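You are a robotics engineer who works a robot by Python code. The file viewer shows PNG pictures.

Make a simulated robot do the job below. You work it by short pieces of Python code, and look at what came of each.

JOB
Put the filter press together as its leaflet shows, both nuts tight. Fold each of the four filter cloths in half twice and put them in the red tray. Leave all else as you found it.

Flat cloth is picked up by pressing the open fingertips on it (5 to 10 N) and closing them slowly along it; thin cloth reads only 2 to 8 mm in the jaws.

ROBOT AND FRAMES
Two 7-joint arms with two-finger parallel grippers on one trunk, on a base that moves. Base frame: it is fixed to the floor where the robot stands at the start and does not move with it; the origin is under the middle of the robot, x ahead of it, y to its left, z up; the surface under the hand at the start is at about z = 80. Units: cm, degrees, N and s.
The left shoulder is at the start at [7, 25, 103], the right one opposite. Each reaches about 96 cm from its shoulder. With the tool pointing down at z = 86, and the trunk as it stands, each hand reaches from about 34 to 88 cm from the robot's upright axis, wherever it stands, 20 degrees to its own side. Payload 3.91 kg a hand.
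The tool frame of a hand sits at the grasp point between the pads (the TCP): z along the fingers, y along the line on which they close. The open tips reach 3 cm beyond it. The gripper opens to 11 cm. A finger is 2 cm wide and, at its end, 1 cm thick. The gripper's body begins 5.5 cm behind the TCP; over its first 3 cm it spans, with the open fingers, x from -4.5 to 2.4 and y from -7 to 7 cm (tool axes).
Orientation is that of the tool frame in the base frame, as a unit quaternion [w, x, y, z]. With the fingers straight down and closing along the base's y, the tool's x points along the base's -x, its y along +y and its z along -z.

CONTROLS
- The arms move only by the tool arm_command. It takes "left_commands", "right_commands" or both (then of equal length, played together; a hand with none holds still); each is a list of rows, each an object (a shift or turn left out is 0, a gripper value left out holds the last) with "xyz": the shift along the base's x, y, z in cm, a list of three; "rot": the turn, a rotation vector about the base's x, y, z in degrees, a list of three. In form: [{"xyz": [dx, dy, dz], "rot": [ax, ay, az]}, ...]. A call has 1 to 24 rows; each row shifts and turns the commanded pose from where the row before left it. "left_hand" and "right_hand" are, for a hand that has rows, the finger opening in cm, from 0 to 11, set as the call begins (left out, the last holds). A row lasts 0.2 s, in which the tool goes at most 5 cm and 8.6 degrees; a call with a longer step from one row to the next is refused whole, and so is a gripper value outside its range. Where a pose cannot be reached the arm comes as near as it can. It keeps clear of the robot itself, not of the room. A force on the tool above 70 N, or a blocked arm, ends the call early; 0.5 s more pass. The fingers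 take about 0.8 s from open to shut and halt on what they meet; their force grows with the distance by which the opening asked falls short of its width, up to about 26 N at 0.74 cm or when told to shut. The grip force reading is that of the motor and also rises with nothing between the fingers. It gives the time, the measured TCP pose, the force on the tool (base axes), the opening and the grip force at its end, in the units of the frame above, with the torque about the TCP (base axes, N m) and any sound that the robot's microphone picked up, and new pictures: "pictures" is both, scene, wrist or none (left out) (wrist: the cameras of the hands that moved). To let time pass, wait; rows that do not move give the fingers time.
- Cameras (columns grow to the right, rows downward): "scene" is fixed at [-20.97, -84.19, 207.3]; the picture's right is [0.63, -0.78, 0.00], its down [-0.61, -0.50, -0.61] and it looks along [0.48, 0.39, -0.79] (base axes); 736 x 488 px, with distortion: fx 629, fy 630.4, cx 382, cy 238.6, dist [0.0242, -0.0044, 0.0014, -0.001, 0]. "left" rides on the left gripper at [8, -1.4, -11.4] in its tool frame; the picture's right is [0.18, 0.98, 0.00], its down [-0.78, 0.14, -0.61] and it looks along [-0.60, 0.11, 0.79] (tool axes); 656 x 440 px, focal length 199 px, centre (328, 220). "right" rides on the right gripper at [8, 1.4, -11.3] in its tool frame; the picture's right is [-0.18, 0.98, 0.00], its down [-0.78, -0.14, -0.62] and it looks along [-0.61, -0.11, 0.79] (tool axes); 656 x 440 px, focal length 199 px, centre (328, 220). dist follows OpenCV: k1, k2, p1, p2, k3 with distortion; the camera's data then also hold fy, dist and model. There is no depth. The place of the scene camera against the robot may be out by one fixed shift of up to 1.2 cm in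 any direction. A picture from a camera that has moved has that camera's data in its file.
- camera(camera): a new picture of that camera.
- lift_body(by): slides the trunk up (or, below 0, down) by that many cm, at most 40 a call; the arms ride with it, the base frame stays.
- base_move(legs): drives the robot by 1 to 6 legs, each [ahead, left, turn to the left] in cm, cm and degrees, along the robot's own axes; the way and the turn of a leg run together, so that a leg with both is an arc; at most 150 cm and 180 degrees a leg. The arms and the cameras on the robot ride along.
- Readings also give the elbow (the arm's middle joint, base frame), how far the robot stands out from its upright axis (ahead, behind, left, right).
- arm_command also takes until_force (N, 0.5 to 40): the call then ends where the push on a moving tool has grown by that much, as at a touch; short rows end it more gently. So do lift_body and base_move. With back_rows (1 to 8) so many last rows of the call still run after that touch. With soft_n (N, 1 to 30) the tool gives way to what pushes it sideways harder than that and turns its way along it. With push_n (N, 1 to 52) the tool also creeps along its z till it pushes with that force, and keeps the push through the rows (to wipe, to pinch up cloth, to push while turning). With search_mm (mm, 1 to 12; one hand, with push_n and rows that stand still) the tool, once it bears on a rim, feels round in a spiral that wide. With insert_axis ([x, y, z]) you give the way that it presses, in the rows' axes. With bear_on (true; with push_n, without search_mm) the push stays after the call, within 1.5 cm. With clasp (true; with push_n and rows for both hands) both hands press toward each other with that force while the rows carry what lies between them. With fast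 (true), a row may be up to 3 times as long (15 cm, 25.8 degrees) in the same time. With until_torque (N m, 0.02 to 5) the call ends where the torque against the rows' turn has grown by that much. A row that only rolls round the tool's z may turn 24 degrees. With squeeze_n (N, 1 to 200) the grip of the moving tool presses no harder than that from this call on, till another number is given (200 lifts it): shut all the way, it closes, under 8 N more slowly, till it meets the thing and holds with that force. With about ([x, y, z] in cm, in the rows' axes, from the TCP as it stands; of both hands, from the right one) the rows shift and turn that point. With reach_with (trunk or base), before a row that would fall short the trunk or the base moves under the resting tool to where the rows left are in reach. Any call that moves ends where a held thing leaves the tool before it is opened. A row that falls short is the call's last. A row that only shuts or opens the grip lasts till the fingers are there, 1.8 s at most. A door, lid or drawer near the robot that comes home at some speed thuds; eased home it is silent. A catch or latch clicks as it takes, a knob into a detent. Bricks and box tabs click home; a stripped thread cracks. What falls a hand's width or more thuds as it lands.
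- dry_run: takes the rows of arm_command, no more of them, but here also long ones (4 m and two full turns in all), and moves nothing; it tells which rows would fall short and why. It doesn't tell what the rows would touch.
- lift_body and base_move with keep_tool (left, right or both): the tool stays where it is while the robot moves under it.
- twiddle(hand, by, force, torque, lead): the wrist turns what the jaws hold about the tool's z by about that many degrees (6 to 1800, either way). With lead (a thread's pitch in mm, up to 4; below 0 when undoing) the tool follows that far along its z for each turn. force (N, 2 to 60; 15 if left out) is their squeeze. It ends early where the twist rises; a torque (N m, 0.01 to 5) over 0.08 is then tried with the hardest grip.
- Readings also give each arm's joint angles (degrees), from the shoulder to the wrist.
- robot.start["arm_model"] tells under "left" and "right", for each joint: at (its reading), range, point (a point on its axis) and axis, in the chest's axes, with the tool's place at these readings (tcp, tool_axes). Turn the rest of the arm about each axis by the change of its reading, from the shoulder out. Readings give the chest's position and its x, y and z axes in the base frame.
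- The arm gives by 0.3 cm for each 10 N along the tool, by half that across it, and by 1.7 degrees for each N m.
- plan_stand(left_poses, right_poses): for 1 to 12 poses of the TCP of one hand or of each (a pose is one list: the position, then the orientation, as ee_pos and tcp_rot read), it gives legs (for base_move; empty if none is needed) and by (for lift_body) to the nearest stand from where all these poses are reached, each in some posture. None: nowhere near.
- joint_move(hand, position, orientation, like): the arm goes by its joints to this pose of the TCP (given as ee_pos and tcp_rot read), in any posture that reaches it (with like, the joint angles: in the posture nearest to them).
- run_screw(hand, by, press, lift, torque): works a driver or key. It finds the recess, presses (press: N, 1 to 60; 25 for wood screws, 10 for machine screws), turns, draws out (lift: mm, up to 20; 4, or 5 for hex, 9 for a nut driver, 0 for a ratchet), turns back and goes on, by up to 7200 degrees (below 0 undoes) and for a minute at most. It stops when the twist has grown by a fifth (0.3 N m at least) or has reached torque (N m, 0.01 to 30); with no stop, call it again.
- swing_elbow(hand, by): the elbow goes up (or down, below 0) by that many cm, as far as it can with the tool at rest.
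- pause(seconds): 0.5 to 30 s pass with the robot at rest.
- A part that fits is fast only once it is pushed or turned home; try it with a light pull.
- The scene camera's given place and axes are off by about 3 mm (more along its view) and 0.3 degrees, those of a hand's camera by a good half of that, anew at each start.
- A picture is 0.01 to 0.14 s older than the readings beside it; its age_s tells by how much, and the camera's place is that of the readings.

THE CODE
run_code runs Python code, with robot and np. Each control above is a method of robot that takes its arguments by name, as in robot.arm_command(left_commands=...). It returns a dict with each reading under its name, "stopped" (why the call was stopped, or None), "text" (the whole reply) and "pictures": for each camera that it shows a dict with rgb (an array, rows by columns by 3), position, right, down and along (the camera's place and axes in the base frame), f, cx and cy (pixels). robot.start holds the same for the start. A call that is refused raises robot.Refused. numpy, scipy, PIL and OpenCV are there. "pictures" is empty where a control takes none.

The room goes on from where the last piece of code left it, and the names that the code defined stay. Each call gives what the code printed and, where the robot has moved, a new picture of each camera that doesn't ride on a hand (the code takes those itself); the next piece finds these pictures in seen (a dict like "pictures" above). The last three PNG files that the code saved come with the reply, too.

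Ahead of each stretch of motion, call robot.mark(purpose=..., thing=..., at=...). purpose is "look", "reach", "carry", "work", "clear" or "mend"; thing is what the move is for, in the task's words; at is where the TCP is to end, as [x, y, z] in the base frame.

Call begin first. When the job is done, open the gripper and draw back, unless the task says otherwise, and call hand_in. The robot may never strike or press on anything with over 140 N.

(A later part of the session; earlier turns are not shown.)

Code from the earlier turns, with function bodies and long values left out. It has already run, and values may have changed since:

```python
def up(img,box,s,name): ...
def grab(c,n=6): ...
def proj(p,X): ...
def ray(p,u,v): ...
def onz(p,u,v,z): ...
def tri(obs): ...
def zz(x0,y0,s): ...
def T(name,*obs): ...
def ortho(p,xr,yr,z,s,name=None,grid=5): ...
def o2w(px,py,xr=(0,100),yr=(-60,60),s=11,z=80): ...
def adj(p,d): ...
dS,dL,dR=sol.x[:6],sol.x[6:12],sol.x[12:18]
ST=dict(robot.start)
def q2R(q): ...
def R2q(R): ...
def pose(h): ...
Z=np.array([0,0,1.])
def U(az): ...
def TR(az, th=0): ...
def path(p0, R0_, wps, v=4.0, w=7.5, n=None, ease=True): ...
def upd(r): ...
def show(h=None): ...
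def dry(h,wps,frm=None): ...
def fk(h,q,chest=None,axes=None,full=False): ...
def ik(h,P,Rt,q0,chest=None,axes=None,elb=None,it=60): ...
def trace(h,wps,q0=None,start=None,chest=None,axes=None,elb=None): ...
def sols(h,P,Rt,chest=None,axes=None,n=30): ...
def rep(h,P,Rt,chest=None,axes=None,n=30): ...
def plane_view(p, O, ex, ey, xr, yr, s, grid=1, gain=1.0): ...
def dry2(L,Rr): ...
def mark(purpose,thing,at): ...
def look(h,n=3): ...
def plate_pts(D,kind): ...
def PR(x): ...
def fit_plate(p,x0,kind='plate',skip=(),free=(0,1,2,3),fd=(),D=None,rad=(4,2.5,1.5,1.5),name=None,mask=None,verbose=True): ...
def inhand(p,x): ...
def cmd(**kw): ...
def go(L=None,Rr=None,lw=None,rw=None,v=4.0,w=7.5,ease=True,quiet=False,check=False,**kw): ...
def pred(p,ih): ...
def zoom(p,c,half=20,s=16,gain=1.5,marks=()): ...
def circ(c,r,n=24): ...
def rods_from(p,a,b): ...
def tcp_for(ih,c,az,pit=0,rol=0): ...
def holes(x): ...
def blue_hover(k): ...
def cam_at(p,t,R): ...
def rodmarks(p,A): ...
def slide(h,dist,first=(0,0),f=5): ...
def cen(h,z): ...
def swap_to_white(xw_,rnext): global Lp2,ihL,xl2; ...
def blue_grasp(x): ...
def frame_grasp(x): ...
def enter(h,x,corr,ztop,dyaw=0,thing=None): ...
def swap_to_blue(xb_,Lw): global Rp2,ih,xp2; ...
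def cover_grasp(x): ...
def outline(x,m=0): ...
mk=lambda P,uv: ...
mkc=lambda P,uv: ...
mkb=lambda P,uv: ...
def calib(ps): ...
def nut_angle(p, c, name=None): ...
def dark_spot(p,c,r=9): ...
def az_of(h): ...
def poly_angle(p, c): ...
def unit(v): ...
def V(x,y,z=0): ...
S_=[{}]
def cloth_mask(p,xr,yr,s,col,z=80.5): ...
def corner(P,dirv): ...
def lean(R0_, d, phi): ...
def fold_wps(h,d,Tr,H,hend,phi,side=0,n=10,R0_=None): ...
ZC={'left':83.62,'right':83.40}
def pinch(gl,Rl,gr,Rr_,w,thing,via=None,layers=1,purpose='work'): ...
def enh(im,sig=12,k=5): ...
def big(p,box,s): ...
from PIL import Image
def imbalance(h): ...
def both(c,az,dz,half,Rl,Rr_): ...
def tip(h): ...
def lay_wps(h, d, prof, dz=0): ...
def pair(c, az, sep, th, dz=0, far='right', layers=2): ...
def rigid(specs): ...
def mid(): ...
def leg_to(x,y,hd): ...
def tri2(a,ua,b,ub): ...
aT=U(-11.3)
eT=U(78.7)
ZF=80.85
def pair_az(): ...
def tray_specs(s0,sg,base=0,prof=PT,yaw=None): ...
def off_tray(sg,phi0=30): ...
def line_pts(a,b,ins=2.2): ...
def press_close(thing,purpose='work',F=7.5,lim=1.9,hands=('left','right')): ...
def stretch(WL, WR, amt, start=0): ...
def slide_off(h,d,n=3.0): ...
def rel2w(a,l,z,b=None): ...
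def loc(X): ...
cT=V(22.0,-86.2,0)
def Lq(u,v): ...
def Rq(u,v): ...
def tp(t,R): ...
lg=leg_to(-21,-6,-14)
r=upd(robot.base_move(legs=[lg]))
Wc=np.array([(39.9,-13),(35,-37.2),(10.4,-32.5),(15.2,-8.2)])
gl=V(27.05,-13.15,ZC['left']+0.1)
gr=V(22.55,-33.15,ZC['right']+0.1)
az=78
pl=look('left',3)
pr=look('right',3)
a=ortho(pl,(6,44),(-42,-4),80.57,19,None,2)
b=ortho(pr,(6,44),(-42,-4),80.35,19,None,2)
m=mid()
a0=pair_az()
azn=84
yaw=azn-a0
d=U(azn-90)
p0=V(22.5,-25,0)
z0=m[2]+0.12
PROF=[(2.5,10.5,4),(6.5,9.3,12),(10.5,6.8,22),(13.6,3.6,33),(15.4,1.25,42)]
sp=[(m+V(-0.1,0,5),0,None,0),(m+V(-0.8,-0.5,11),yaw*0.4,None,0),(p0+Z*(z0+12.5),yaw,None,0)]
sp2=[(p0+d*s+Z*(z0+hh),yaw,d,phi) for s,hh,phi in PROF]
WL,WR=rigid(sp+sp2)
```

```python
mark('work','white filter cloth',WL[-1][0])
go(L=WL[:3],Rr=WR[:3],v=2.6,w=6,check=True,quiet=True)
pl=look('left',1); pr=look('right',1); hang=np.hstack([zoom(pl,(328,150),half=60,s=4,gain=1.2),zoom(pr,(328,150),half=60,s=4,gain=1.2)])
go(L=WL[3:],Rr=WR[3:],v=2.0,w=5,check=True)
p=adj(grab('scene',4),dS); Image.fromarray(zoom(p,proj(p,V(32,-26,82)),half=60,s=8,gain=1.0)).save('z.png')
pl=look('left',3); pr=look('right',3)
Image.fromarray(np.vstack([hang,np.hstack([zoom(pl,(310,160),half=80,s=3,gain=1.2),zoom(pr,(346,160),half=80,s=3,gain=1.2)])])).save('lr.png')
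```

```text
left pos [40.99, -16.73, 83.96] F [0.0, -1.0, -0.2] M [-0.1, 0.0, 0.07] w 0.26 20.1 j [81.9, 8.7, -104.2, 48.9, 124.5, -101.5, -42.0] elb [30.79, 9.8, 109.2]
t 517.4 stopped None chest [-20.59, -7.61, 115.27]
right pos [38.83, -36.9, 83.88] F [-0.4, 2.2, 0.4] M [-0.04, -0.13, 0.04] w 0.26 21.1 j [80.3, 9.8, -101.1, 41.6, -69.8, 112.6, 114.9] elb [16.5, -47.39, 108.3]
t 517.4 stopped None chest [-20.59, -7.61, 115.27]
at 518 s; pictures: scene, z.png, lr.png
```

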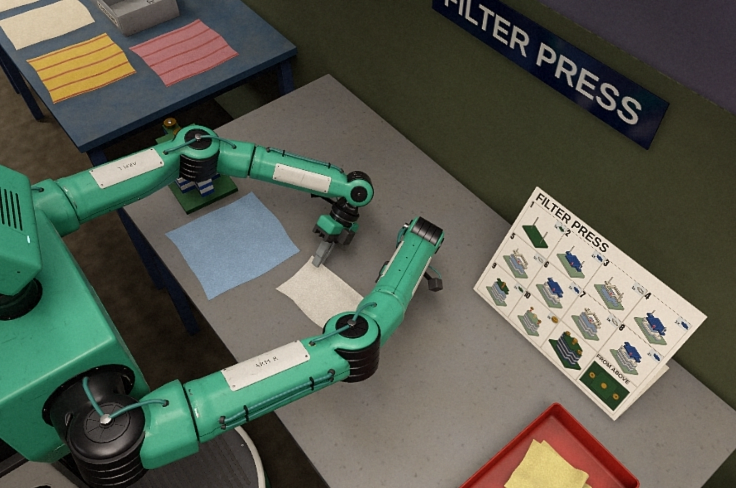

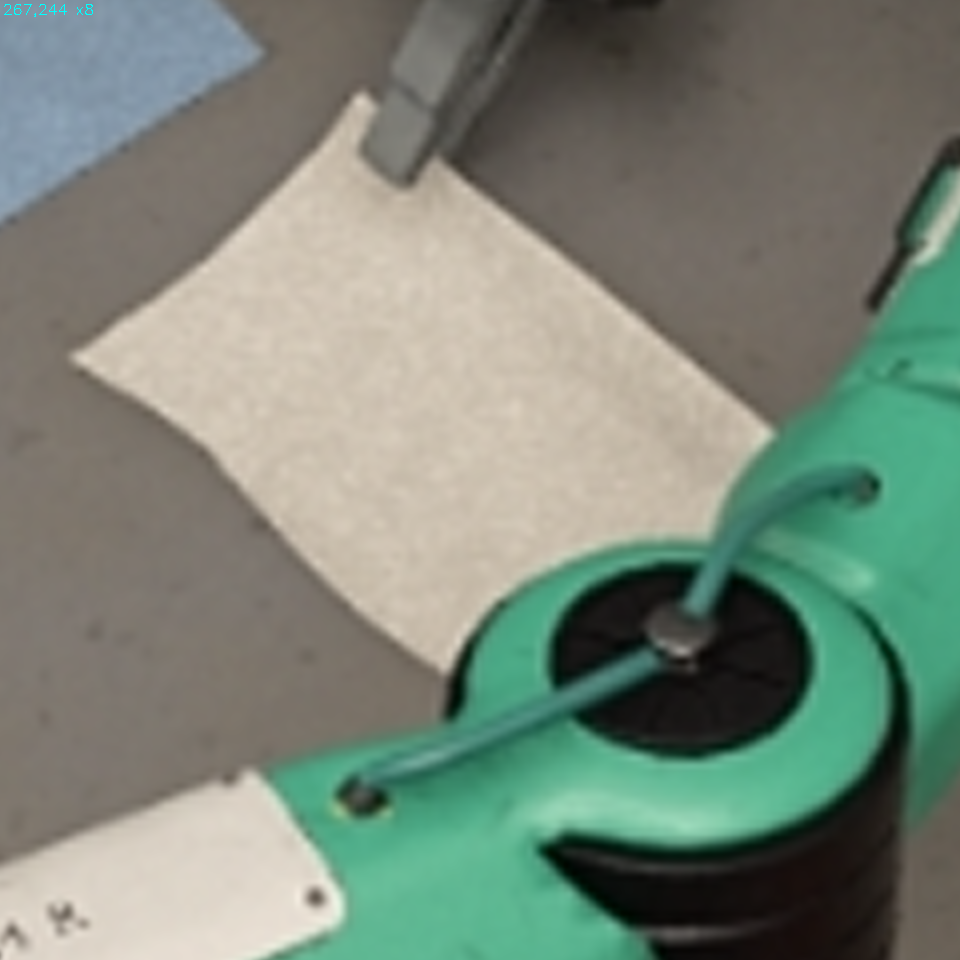

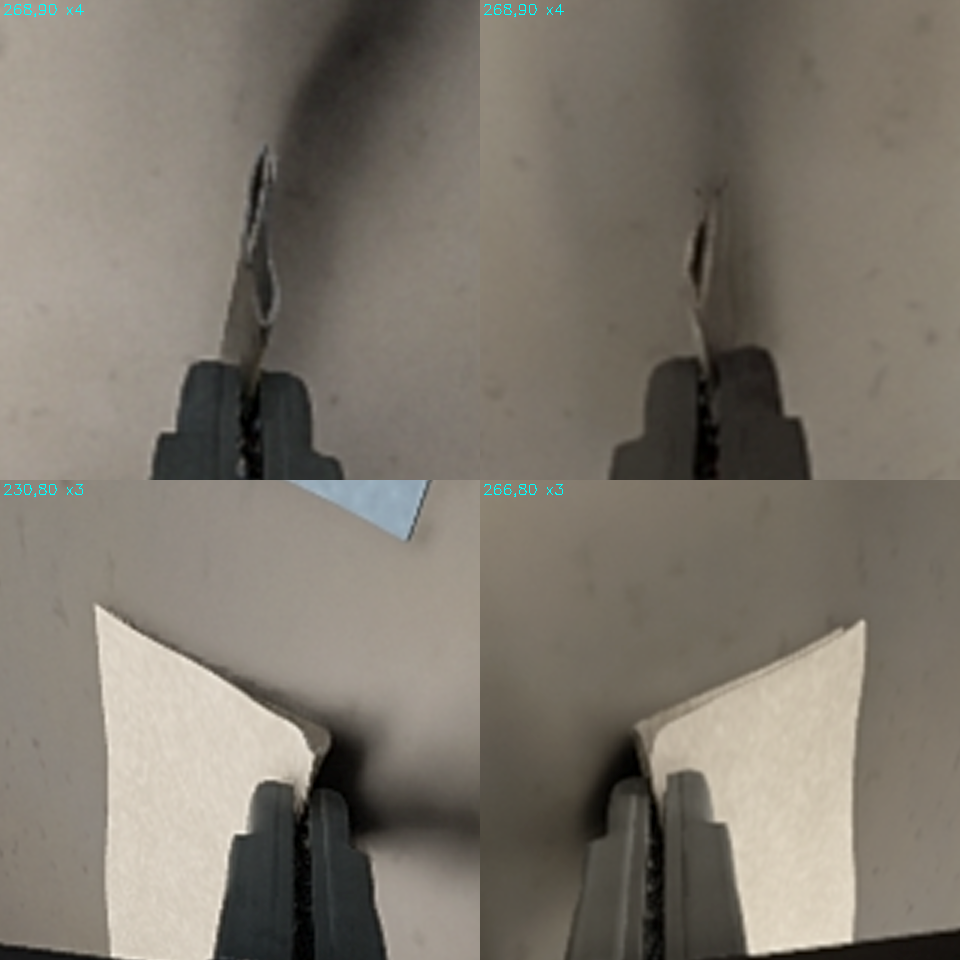

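```python
def release_and_crease(d,phi0,thing):
    m=mid(); z=m[2]
    cmd(left_commands=S_,right_commands=S_,left_hand=1.4,right_hand=1.4)
    WL,WR=rigid([(m+2.2*d+2.3*Z,0,d,-9),(m+1.4*d+3.0*Z,0,d,-phi0*0.6),(m+0.1*d+1.8*Z,0,d,-phi0*0.9),(m+0.8*d-0.95*Z,0,d,-phi0)])
    mark('work',thing,WL[-1][0])
    go(L=WL[:2],Rr=WR[:2],v=2.5,w=7.5,check=True,quiet=True)
    go(L=WL[2:],Rr=WR[2:],lw=0,rw=0,v=1.6,w=7.5,check=True,quiet=True)
    cmd(left_commands=S_*4,right_commands=S_*4,push_n=7); show()
    return m
m1=release_and_crease(d,42,'white filter cloth')
c2=m1-4.3*d; c2[2]=0; print(c2)
H=pair(c2,azn-90,11,11,5); e2=U(azn)
WL=[(pose('left')[0]+3*Z,None),(c2-3*d+8.5*e2+89.5*Z,TR(azn+55,-5)),H['left']]
WR=[(pose('right')[0]+3*Z,None),(c2+6*d-8*e2+89.5*Z,TR(azn-125,-5)),H['right']]
print(dry2(WL,WR))
mark('reach','white filter cloth',H['left'][0])
go(L=WL,Rr=WR,v=4,w=8,check=True)
p=adj(grab('scene',4),dS)
pl=look('left',3); pr=look('right',3)
a=ortho(pl,(18,48),(-44,-8),80.65,20,None,2); b=ortho(pr,(18,48),(-44,-8),80.45,20,None,2)
Image.fromarray(np.hstack([a,b])).save('o.png')
Image.fromarray(np.vstack([zoom(pl,(328,190),half=150,s=3,gain=1.2)[200:680],zoom(pr,(328,190),half=150,s=3,gain=1.2)[200:680]])).save('lr.png')
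```

```text
left pos [39.7, -16.54, 83.61] F [-0.6, 0.1, 7.8] M [0.02, 0.08, 0.01] w 0.0 0.5 j [94.1, 18.9, -114.6, 87.2, 95.2, -66.8, -14.6] elb [31.62, 16.89, 117.11]
right pos [37.56, -36.79, 83.45] F [-0.8, -0.4, 8.0] M [-0.06, 0.0, 0.01] w 0.0 0.1 j [85.2, 30.1, -101.6, 86.1, -93.4, 75.7, 138.4] elb [9.69, -59.7, 111.89]
t 522.6 stopped None chest [-20.82, -7.55, 115.18]
[ 33.614 -26.163   0.   ]
every row is in reach
left pos [27.57, -25.53, 88.45] F [-0.1, 0.2, -0.4] M [-0.05, -0.02, -0.01] w 0.0 0.7 j [101.6, 5.9, -114.2, 101.3, 85.6, -68.0, 103.6] elb [30.3, 7.99, 122.5]
t 526.4 stopped None chest [-20.64, -7.61, 115.24]
right pos [39.68, -26.82, 88.32] F [-0.2, 0.0, 0.1] M [-0.01, -0.02, 0.02] w 0.0 0.1 j [86.5, 15.8, -96.6, 74.0, -83.1, 88.6, 50.0] elb [15.4, -51.4, 112.58]
t 526.4 stopped None chest [-20.64, -7.61, 115.24]
at 526 s; pictures: scene, o.png, lr.png
```

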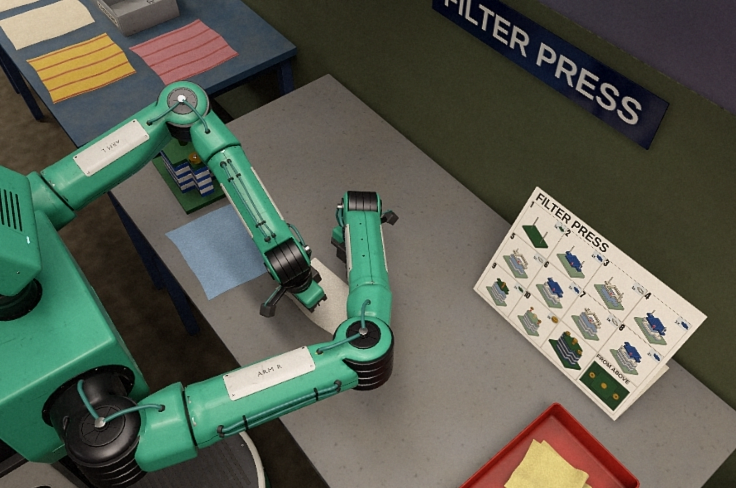

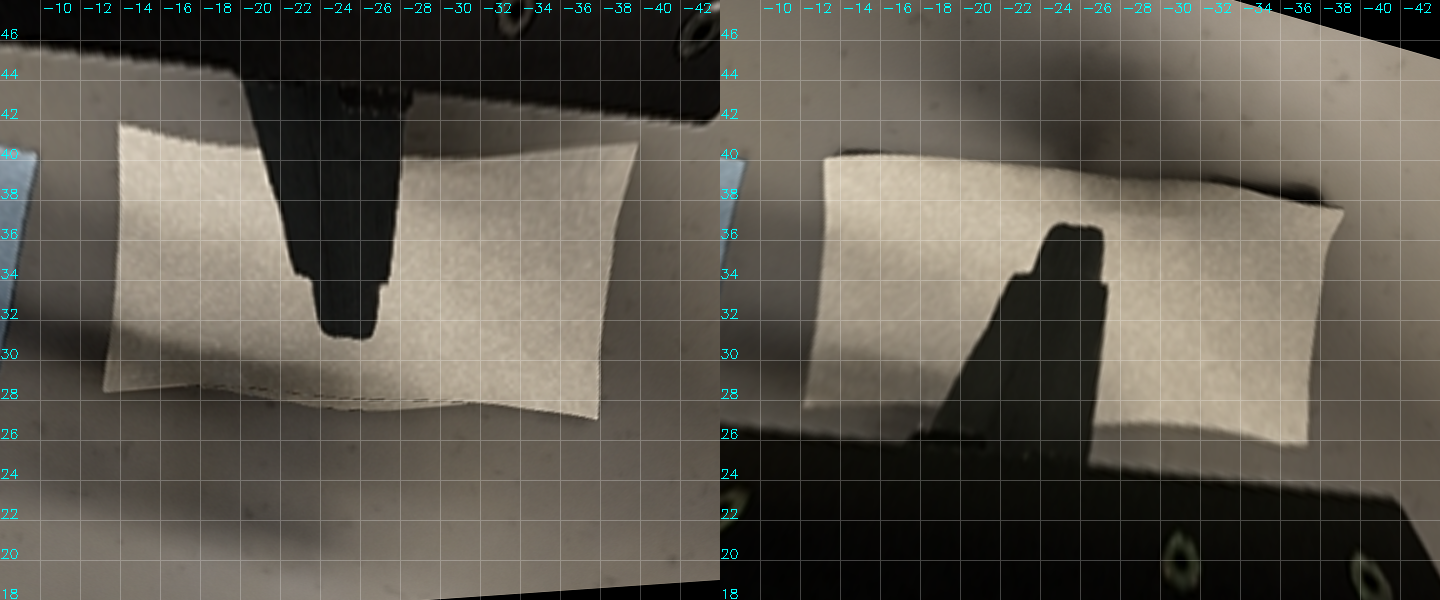

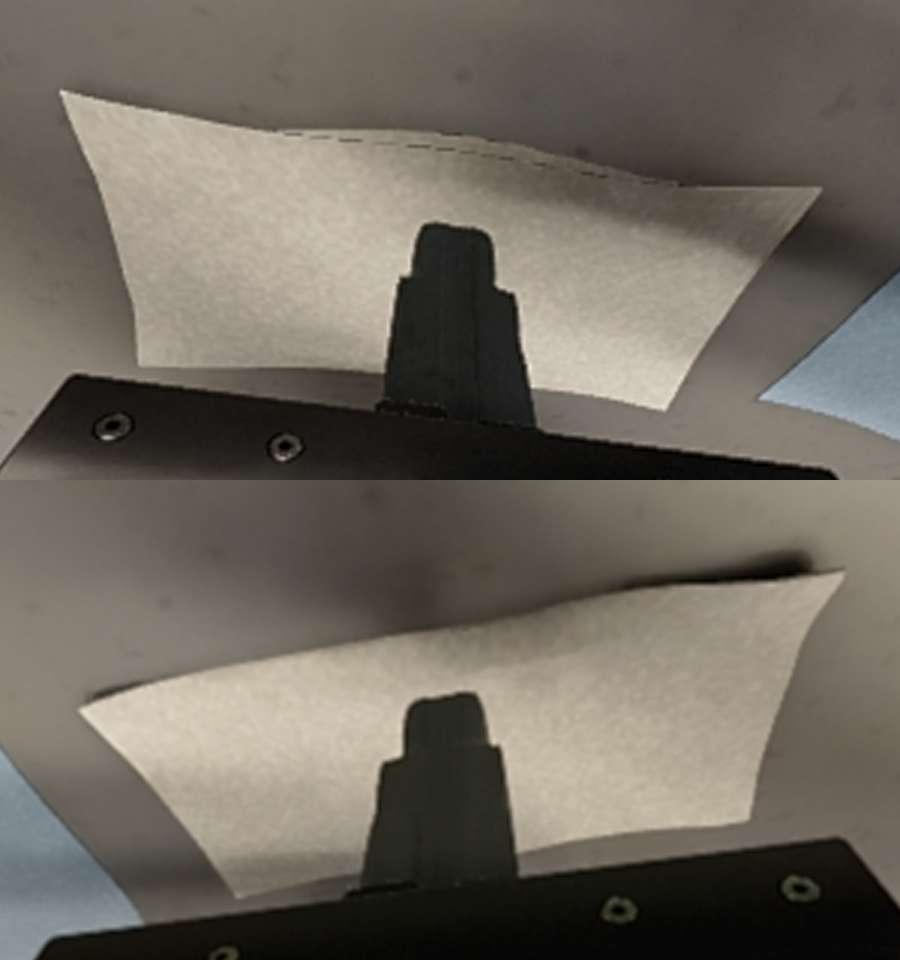

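```python
c2=V(33.55,-25.45,0)
G=pair(c2,-3,7.1,11,0.15); H=pair(c2,-3,7.6,11,2)
mark('reach','white filter cloth',G['left'][0])
go(L=[H['left'],G['left']],Rr=[H['right'],G['right']],lw=4.8,rw=4.8,v=2.5,check=True,quiet=True)
press_close('white filter cloth',F=9)
pl=look('left',3); pr=look('right',3)
a=ortho(pl,(18,48),(-44,-8),80.65,20,None,2); b=ortho(pr,(18,48),(-44,-8),80.45,20,None,2)
Image.fromarray(np.hstack([a,b])).save('o.png')
Image.fromarray(np.vstack([zoom(pl,(328,190),half=150,s=3,gain=1.2)[200:680],zoom(pr,(328,190),half=150,s=3,gain=1.2)[200:680]])).save('lr.png')
```

```text
imb {'left': [1.16, 11.78], 'right': [0.14, 9.18]}
left pos [29.57, -25.32, 83.69] F [2.2, -0.8, 7.6] M [-0.06, -0.02, -0.05] w 0.48 26.5 j [97.3, 5.4, -117.6, 97.1, 81.9, -64.8, 105.3] elb [30.69, 7.59, 119.4]
right pos [37.57, -25.59, 83.53] F [-0.6, -0.5, 11.1] M [-0.03, -0.06, 0.03] w 0.38 24.5 j [82.9, 15.8, -98.5, 76.8, -86.3, 84.9, 49.9] elb [15.11, -51.32, 110.11]
t 531.7 stopped None chest [-20.8, -7.56, 115.19]
at 532 s; pictures: scene, o.png, lr.png
```

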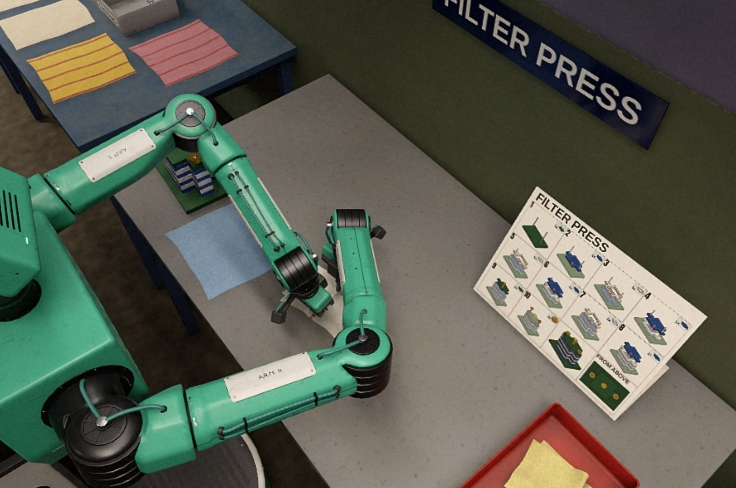

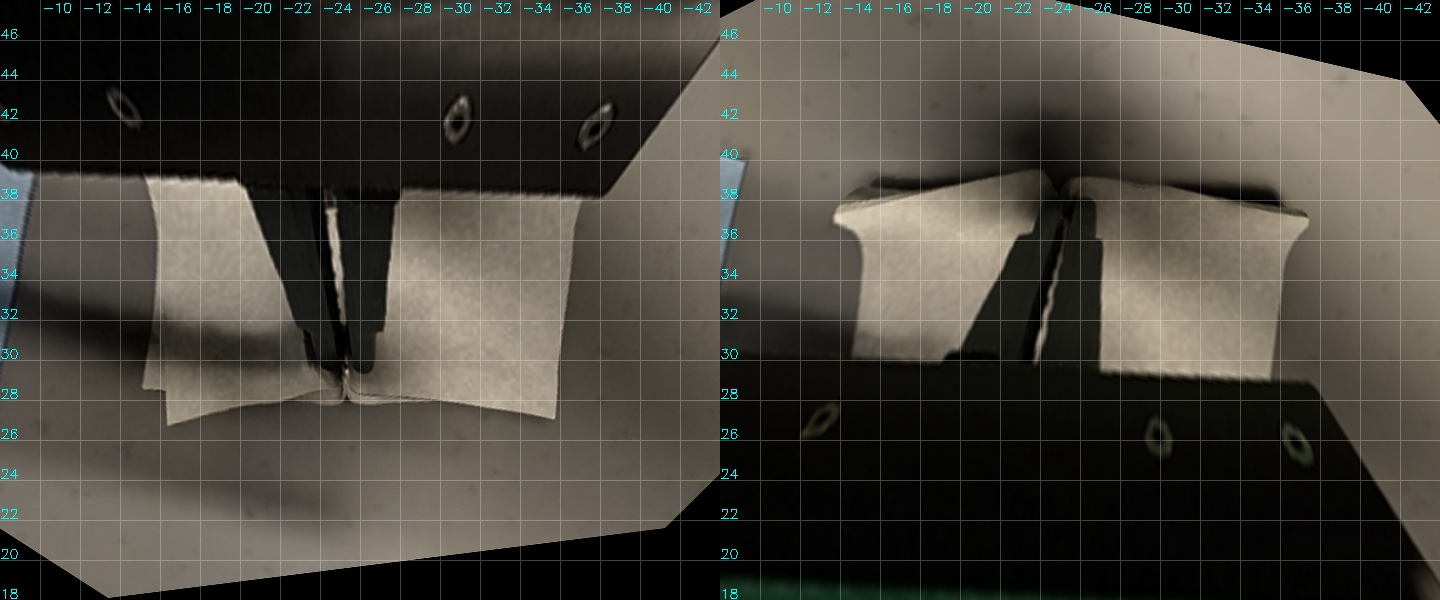

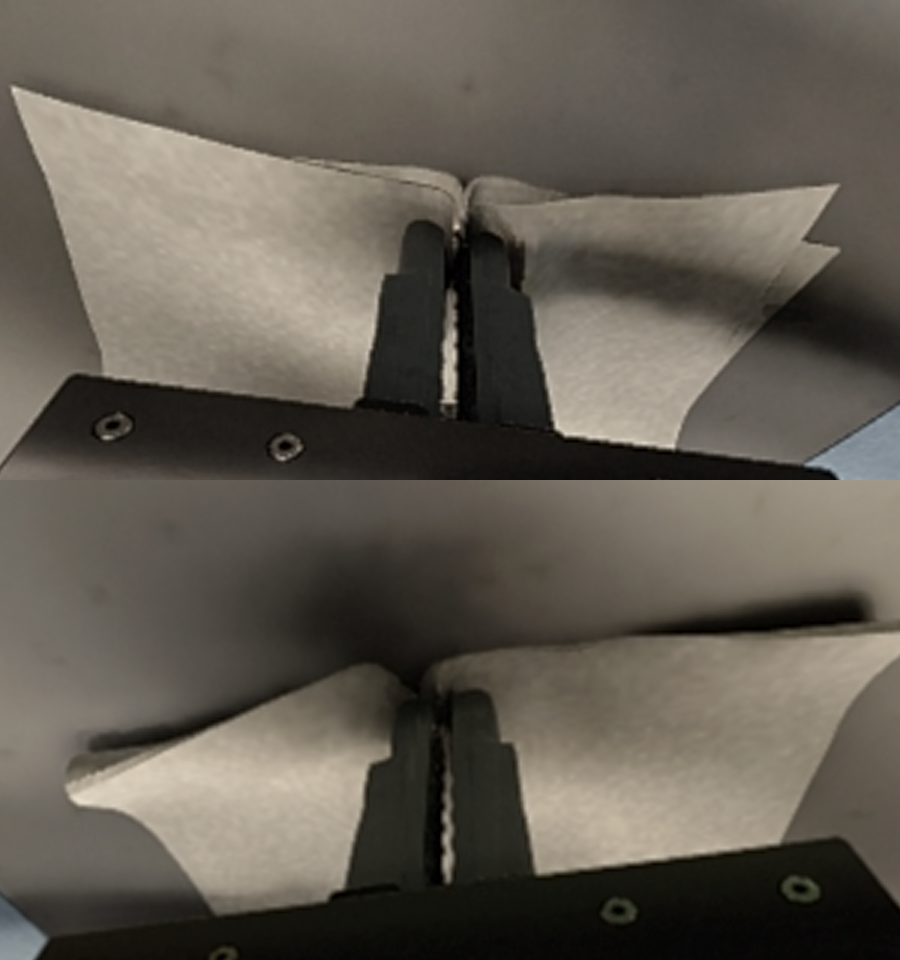

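```python
m=mid(); a0=pair_az()%360; hd=ST['robot x, y, heading'][2]; yaw=(hd+78.7+25.3)-a0; pc=rel2w(56,-9,100.3); print(m,a0,yaw,pc)
WL,WR=rigid([(m+5*Z,0,None,0),(m+V(-0.2,-0.3,12),0,None,0),(np.r_[(0.65*m+0.35*pc)[:2],98],yaw*0.3,None,0),(np.r_[(0.3*m+0.7*pc)[:2],100],yaw*0.65,None,0),(pc,yaw,None,0)])
print(dry2(WL,WR))
mark('carry','white filter cloth',WL[-1][0])
go(L=WL,Rr=WR,v=3,w=7,check=True)
p=adj(grab('scene',4),dS); Image.fromarray(zoom(p,proj(p,pc-6*Z),half=50,s=8,gain=1.0)).save('z.png')
pl=look('left',3); pr=look('right',3)
Image.fromarray(np.hstack([zoom(pl,(328,150),half=90,s=4,gain=1.5),zoom(pr,(328,150),half=90,s=4,gain=1.5)])).save('lr.png')
```

```text
[ 33.591 -25.459  80.616] 178.33913763081407 -88.33913763081407 [ 31.069 -30.3   100.3  ]
every row is in reach
left pos [31.06, -26.23, 102.93] F [-0.1, 0.3, -0.5] M [-0.06, 0.0, 0.04] w 0.45 25.7 j [103.4, 15.4, -96.6, 95.7, 102.3, -75.0, 1.9] elb [30.71, 14.5, 124.11]
t 536.5 stopped None chest [-20.66, -7.64, 115.2]
right pos [31.03, -34.31, 102.75] F [-0.4, 0.2, 0.1] M [-0.03, -0.04, 0.02] w 0.22 20.5 j [99.5, 39.7, -92.8, 102.5, -75.4, 83.2, 139.8] elb [4.71, -64.21, 120.41]
t 536.5 stopped None chest [-20.66, -7.64, 115.2]
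at 537 s; pictures: scene, z.png, lr.png
```

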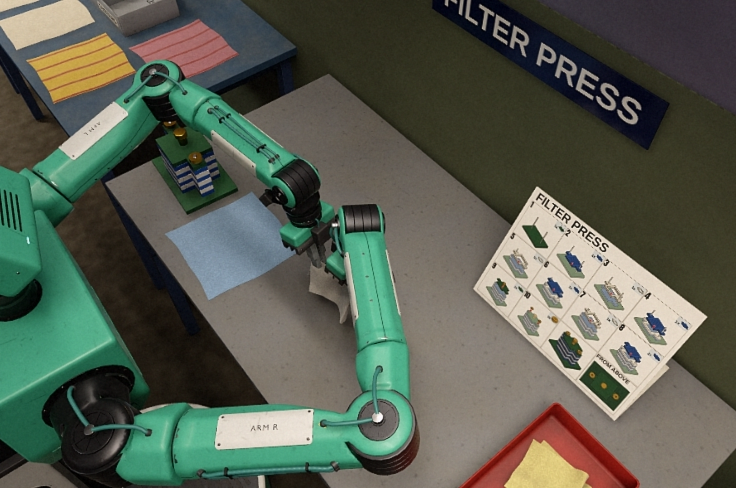

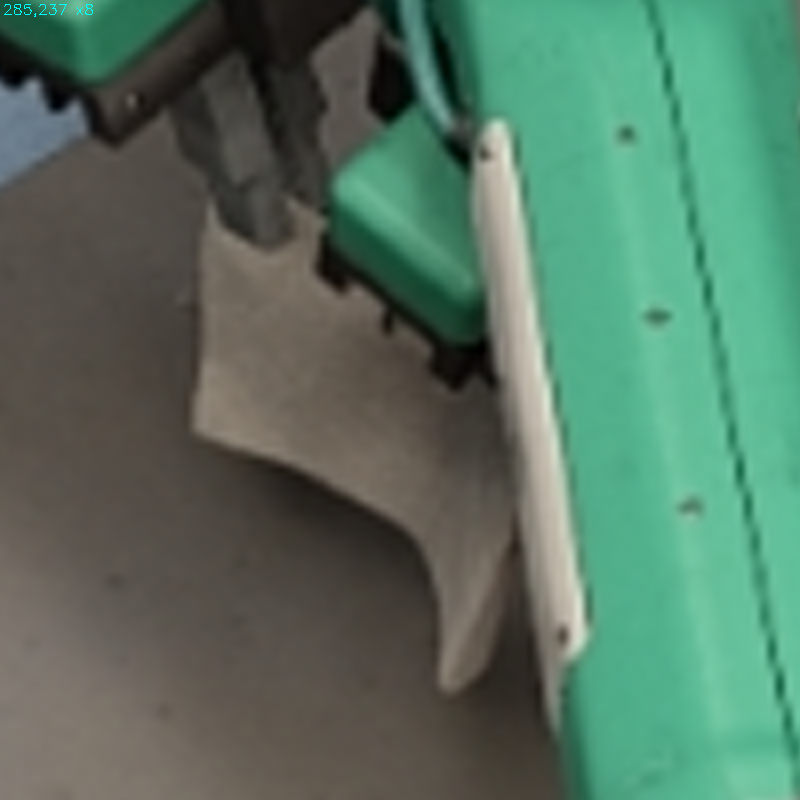

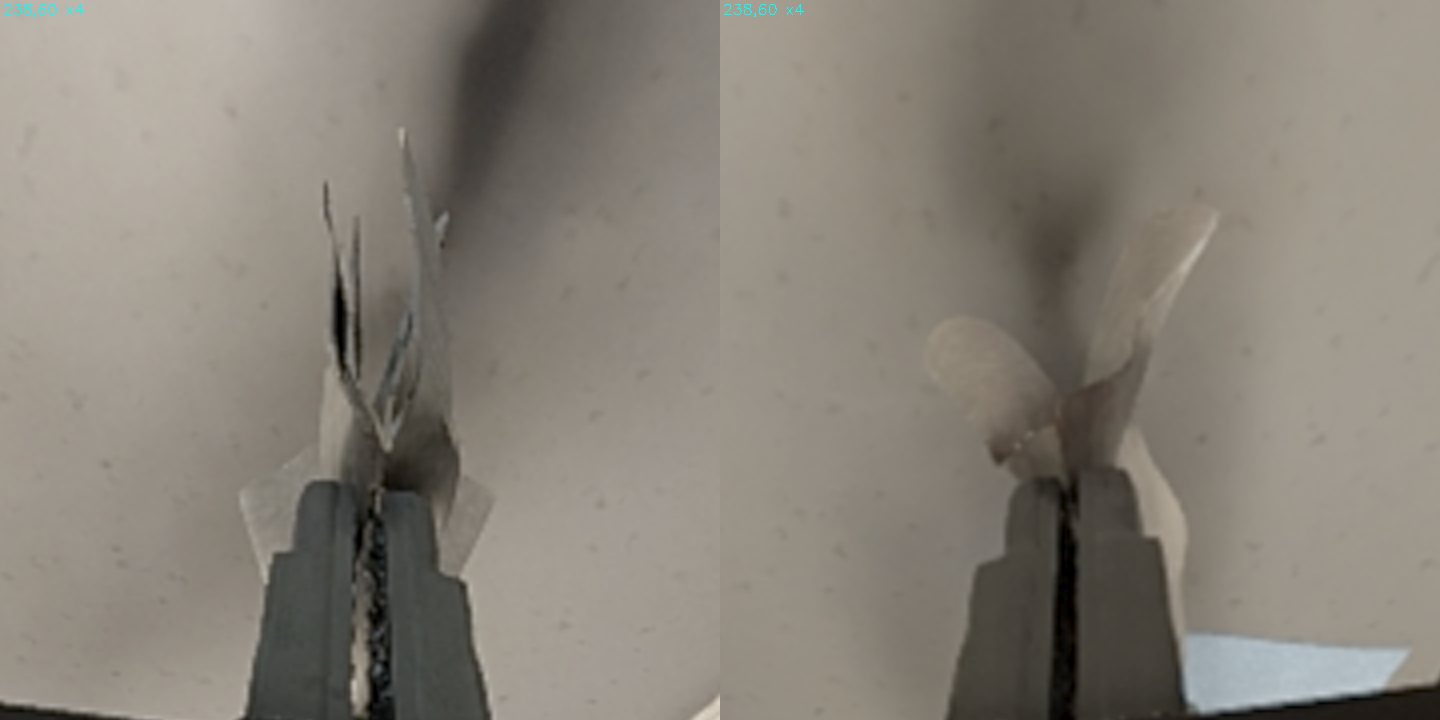

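```python
m=mid(); e3=U(pair_az()); f3=U(pair_az()-90)
def Lq(u,v): return (pl,238+u/4,60+v/4)
def Rq(u,v): return (pr,238+(u-720)/4,60+v/4)
for n,obs in [('R near',[Lq(240,493),Rq(1210,212),(p,285+450/8,237+690/8)]),('R far',[Lq(496,497),Rq(935,345)]),('L near',[Lq(325,183),(p,285+195/8,237+432/8)]),('L far',[Lq(402,130),(p,285+185/8,237+298/8)])]:
    X,res=tri(obs); print(n,loc(X),res)
lg=leg_to(-15,-56,-25.3); print(lg)
mark('carry','white filter cloth',V(32,-84,103))
r=upd(robot.base_move(legs=[lg])); print(r['stopped'],ST['robot x, y, heading']); show(); print(mid(),pair_az())
pl=look('left',3); pr=look('right',3)
Image.fromarray(np.vstack([pl['rgb'][:260],pr['rgb'][:260]])).resize((1312,1040),Image.LANCZOS).save('lr.png')
a=ortho(pl,(-4,48),(-104,-68),86.3,16,None,2); b=ortho(pr,(-4,48),(-104,-68),86.2,16,None,2)
Image.fromarray((255*(np.hstack([a,b])/255.)**0.7).astype(np.uint8)).save('o.png')
```

```text
R near [ -3.9  -4.8 -10.2] [array([-2.3, -0.5]), array([-2.5, -0.4]), array([ 0. , -0.5])]
R far [ 4.8 -2.8 -9.7] [array([-4.1, -1.2]), array([-4.6,  1.7])]
L near [ -2.    6.  -10.4] [array([-1.7, -1.5]), array([ 1. , -0.4])]
L far [-0.1  8.1 -8.1] [array([-0.1, -0.1]), array([ 0., -0.])]
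[21.901865667672322, -43.198507779112354, -11.3]
None [-14.55, -56.8, -25.3]
left pos [32.98, -85.4, 102.93] F [-0.1, 0.3, -0.4] M [-0.05, -0.02, 0.05] w 0.42 25.9 j [103.4, 15.6, -96.6, 95.9, 102.2, -74.9, 1.9] elb [40.7, -45.51, 124.1]
right pos [31.27, -93.34, 102.83] F [-0.4, 0.3, 0.0] M [-0.03, -0.04, 0.02] w 0.22 21.0 j [99.5, 39.6, -92.8, 102.5, -75.5, 83.2, 139.9] elb [-0.51, -117.59, 120.39]
t 540.2 stopped None chest [-14.04, -56.92, 115.21]
[ 32.118 -89.372  99.884] 77.98709139468909
at 541 s; pictures: scene, lr.png, o.png
```

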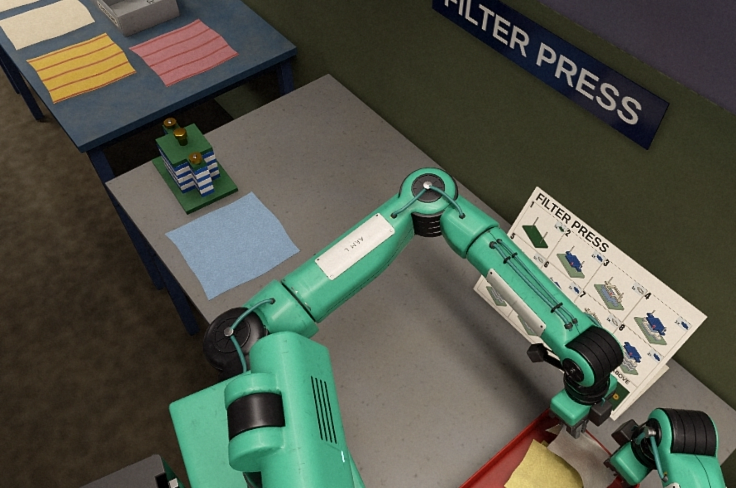

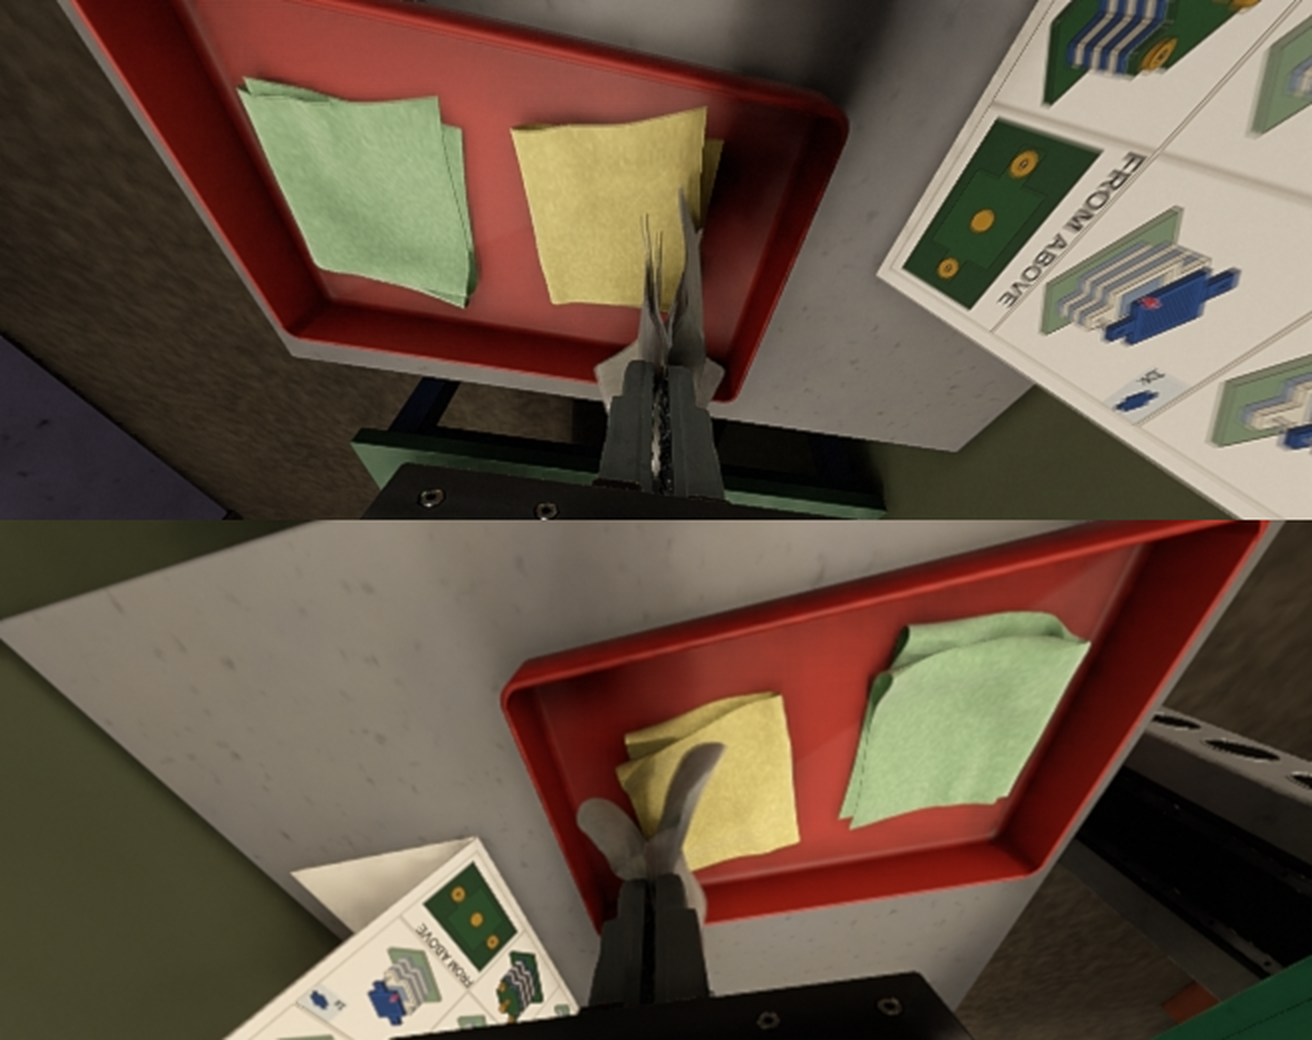

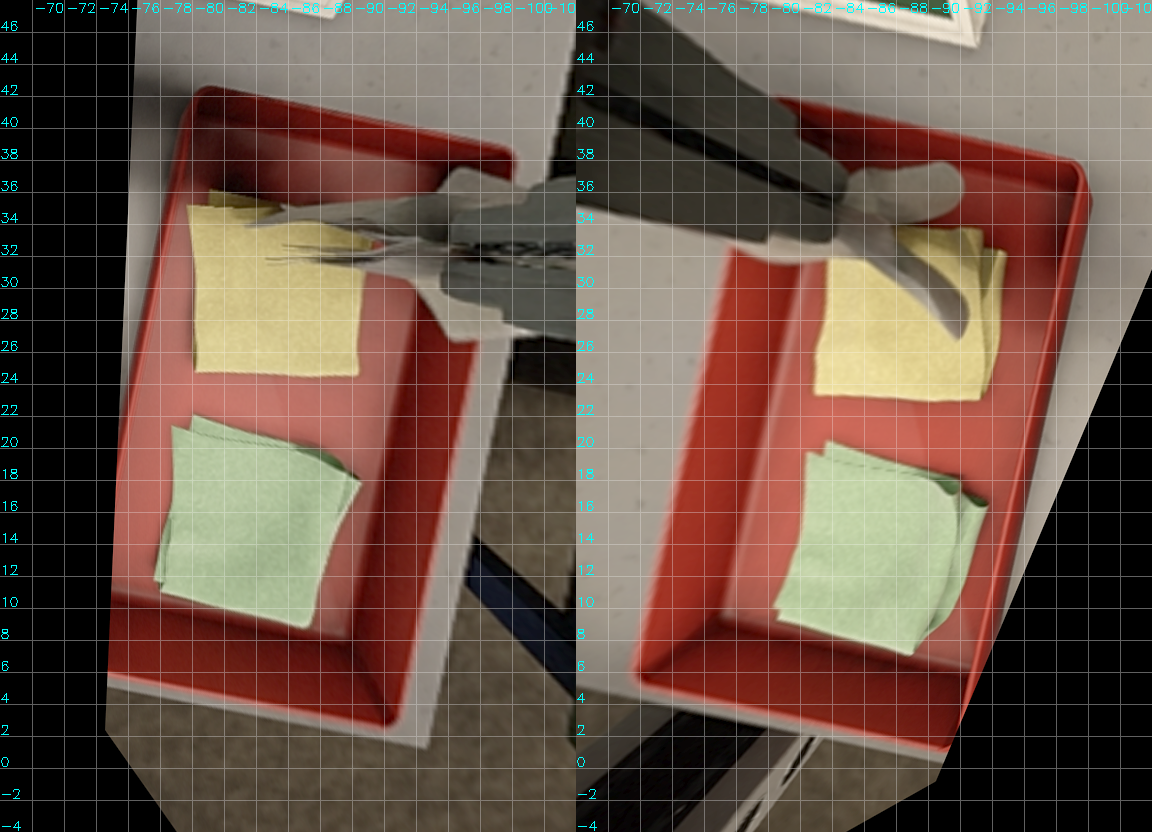

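```python
yaw=80-pair_az(); d=-aT; p0=cT+0.2*eT
prof=[(22.5,18.5,0),(23,14.8,0),(20,13,2),(14,11.5,9),(9,8.8,19),(5,5.6,29),(2.6,3.0,35)]
WL,WR=rigid([(p0+aT*s+Z*(ZF+hh),yaw,d,ph) for s,hh,ph in prof]); print(dry2(WL,WR))
mark('carry','white filter cloth',WL[-1][0])
go(L=WL[:4],Rr=WR[:4],v=2.4,w=5,check=True,quiet=True)
pl=look('left',2); pr=look('right',2)
Image.fromarray(np.hstack([zoom(pl,(350,160),half=100,s=4,gain=1.5),zoom(pr,(306,160),half=100,s=4,gain=1.5)])).save('lr.png'); show()
```

```text
every row is in reach
left pos [35.96, -84.84, 95.37] F [0.0, 0.3, -0.4] M [-0.06, 0.01, 0.02] w 0.42 26.0 j [100.0, 16.5, -103.8, 98.7, 87.8, -67.7, 7.2] elb [41.31, -45.0, 121.61]
right pos [34.56, -92.72, 95.22] F [-0.1, 0.3, 0.5] M [-0.05, 0.03, 0.01] w 0.22 20.4 j [92.8, 38.1, -95.7, 103.0, -88.9, 71.4, 139.2] elb [0.8, -117.2, 116.69]
t 544.8 stopped None chest [-14.05, -57.05, 115.27]
at 545 s; pictures: scene, lr.png
```

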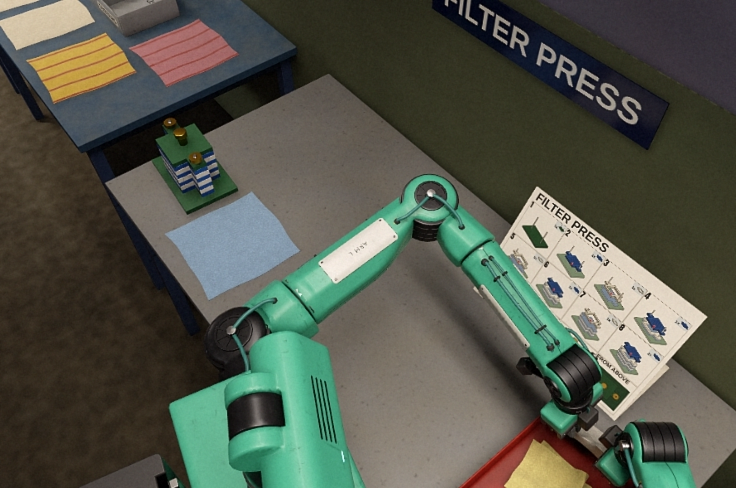

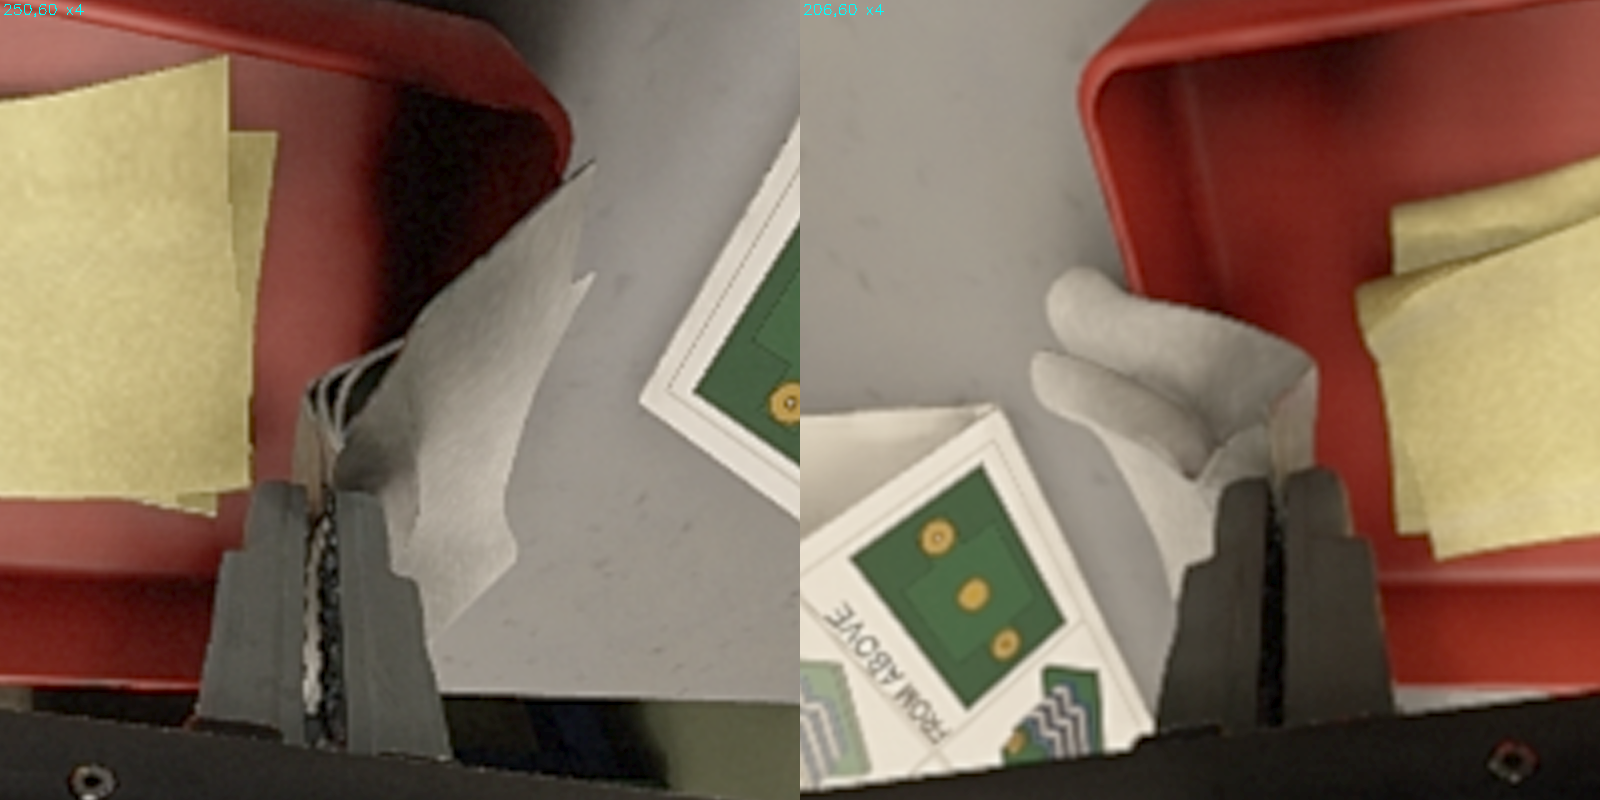

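```python
go(L=WL[4:],Rr=WR[4:],v=1.9,w=5,check=True)
p=adj(grab('scene',4),dS); Image.fromarray(zoom(p,(560,450),half=45,s=8,gain=1.0)[:670]).save('z.png')
pl=look('left',3); pr=look('right',3)
Image.fromarray(np.hstack([zoom(pl,(370,170),half=80,s=5,gain=1.5),zoom(pr,(286,170),half=80,s=5,gain=1.5)])).save('lr.png')
```

```text
left pos [23.6, -82.28, 86.31] F [0.2, -0.2, -0.4] M [-0.08, 0.04, -0.04] w 0.42 25.3 j [97.0, 1.3, -118.0, 118.4, 48.8, -80.2, 49.7] elb [38.19, -55.01, 119.21]
t 547.9 stopped None chest [-14.14, -57.06, 115.21]
right pos [22.25, -90.39, 86.32] F [-0.3, 0.8, 0.4] M [-0.01, 0.04, 0.0] w 0.22 20.8 j [74.2, 54.5, -98.6, 134.0, -143.0, 59.8, 164.4] elb [-10.79, -120.9, 108.2]
t 547.9 stopped None chest [-14.14, -57.06, 115.21]
at 548 s; pictures: scene, z.png, lr.png
```

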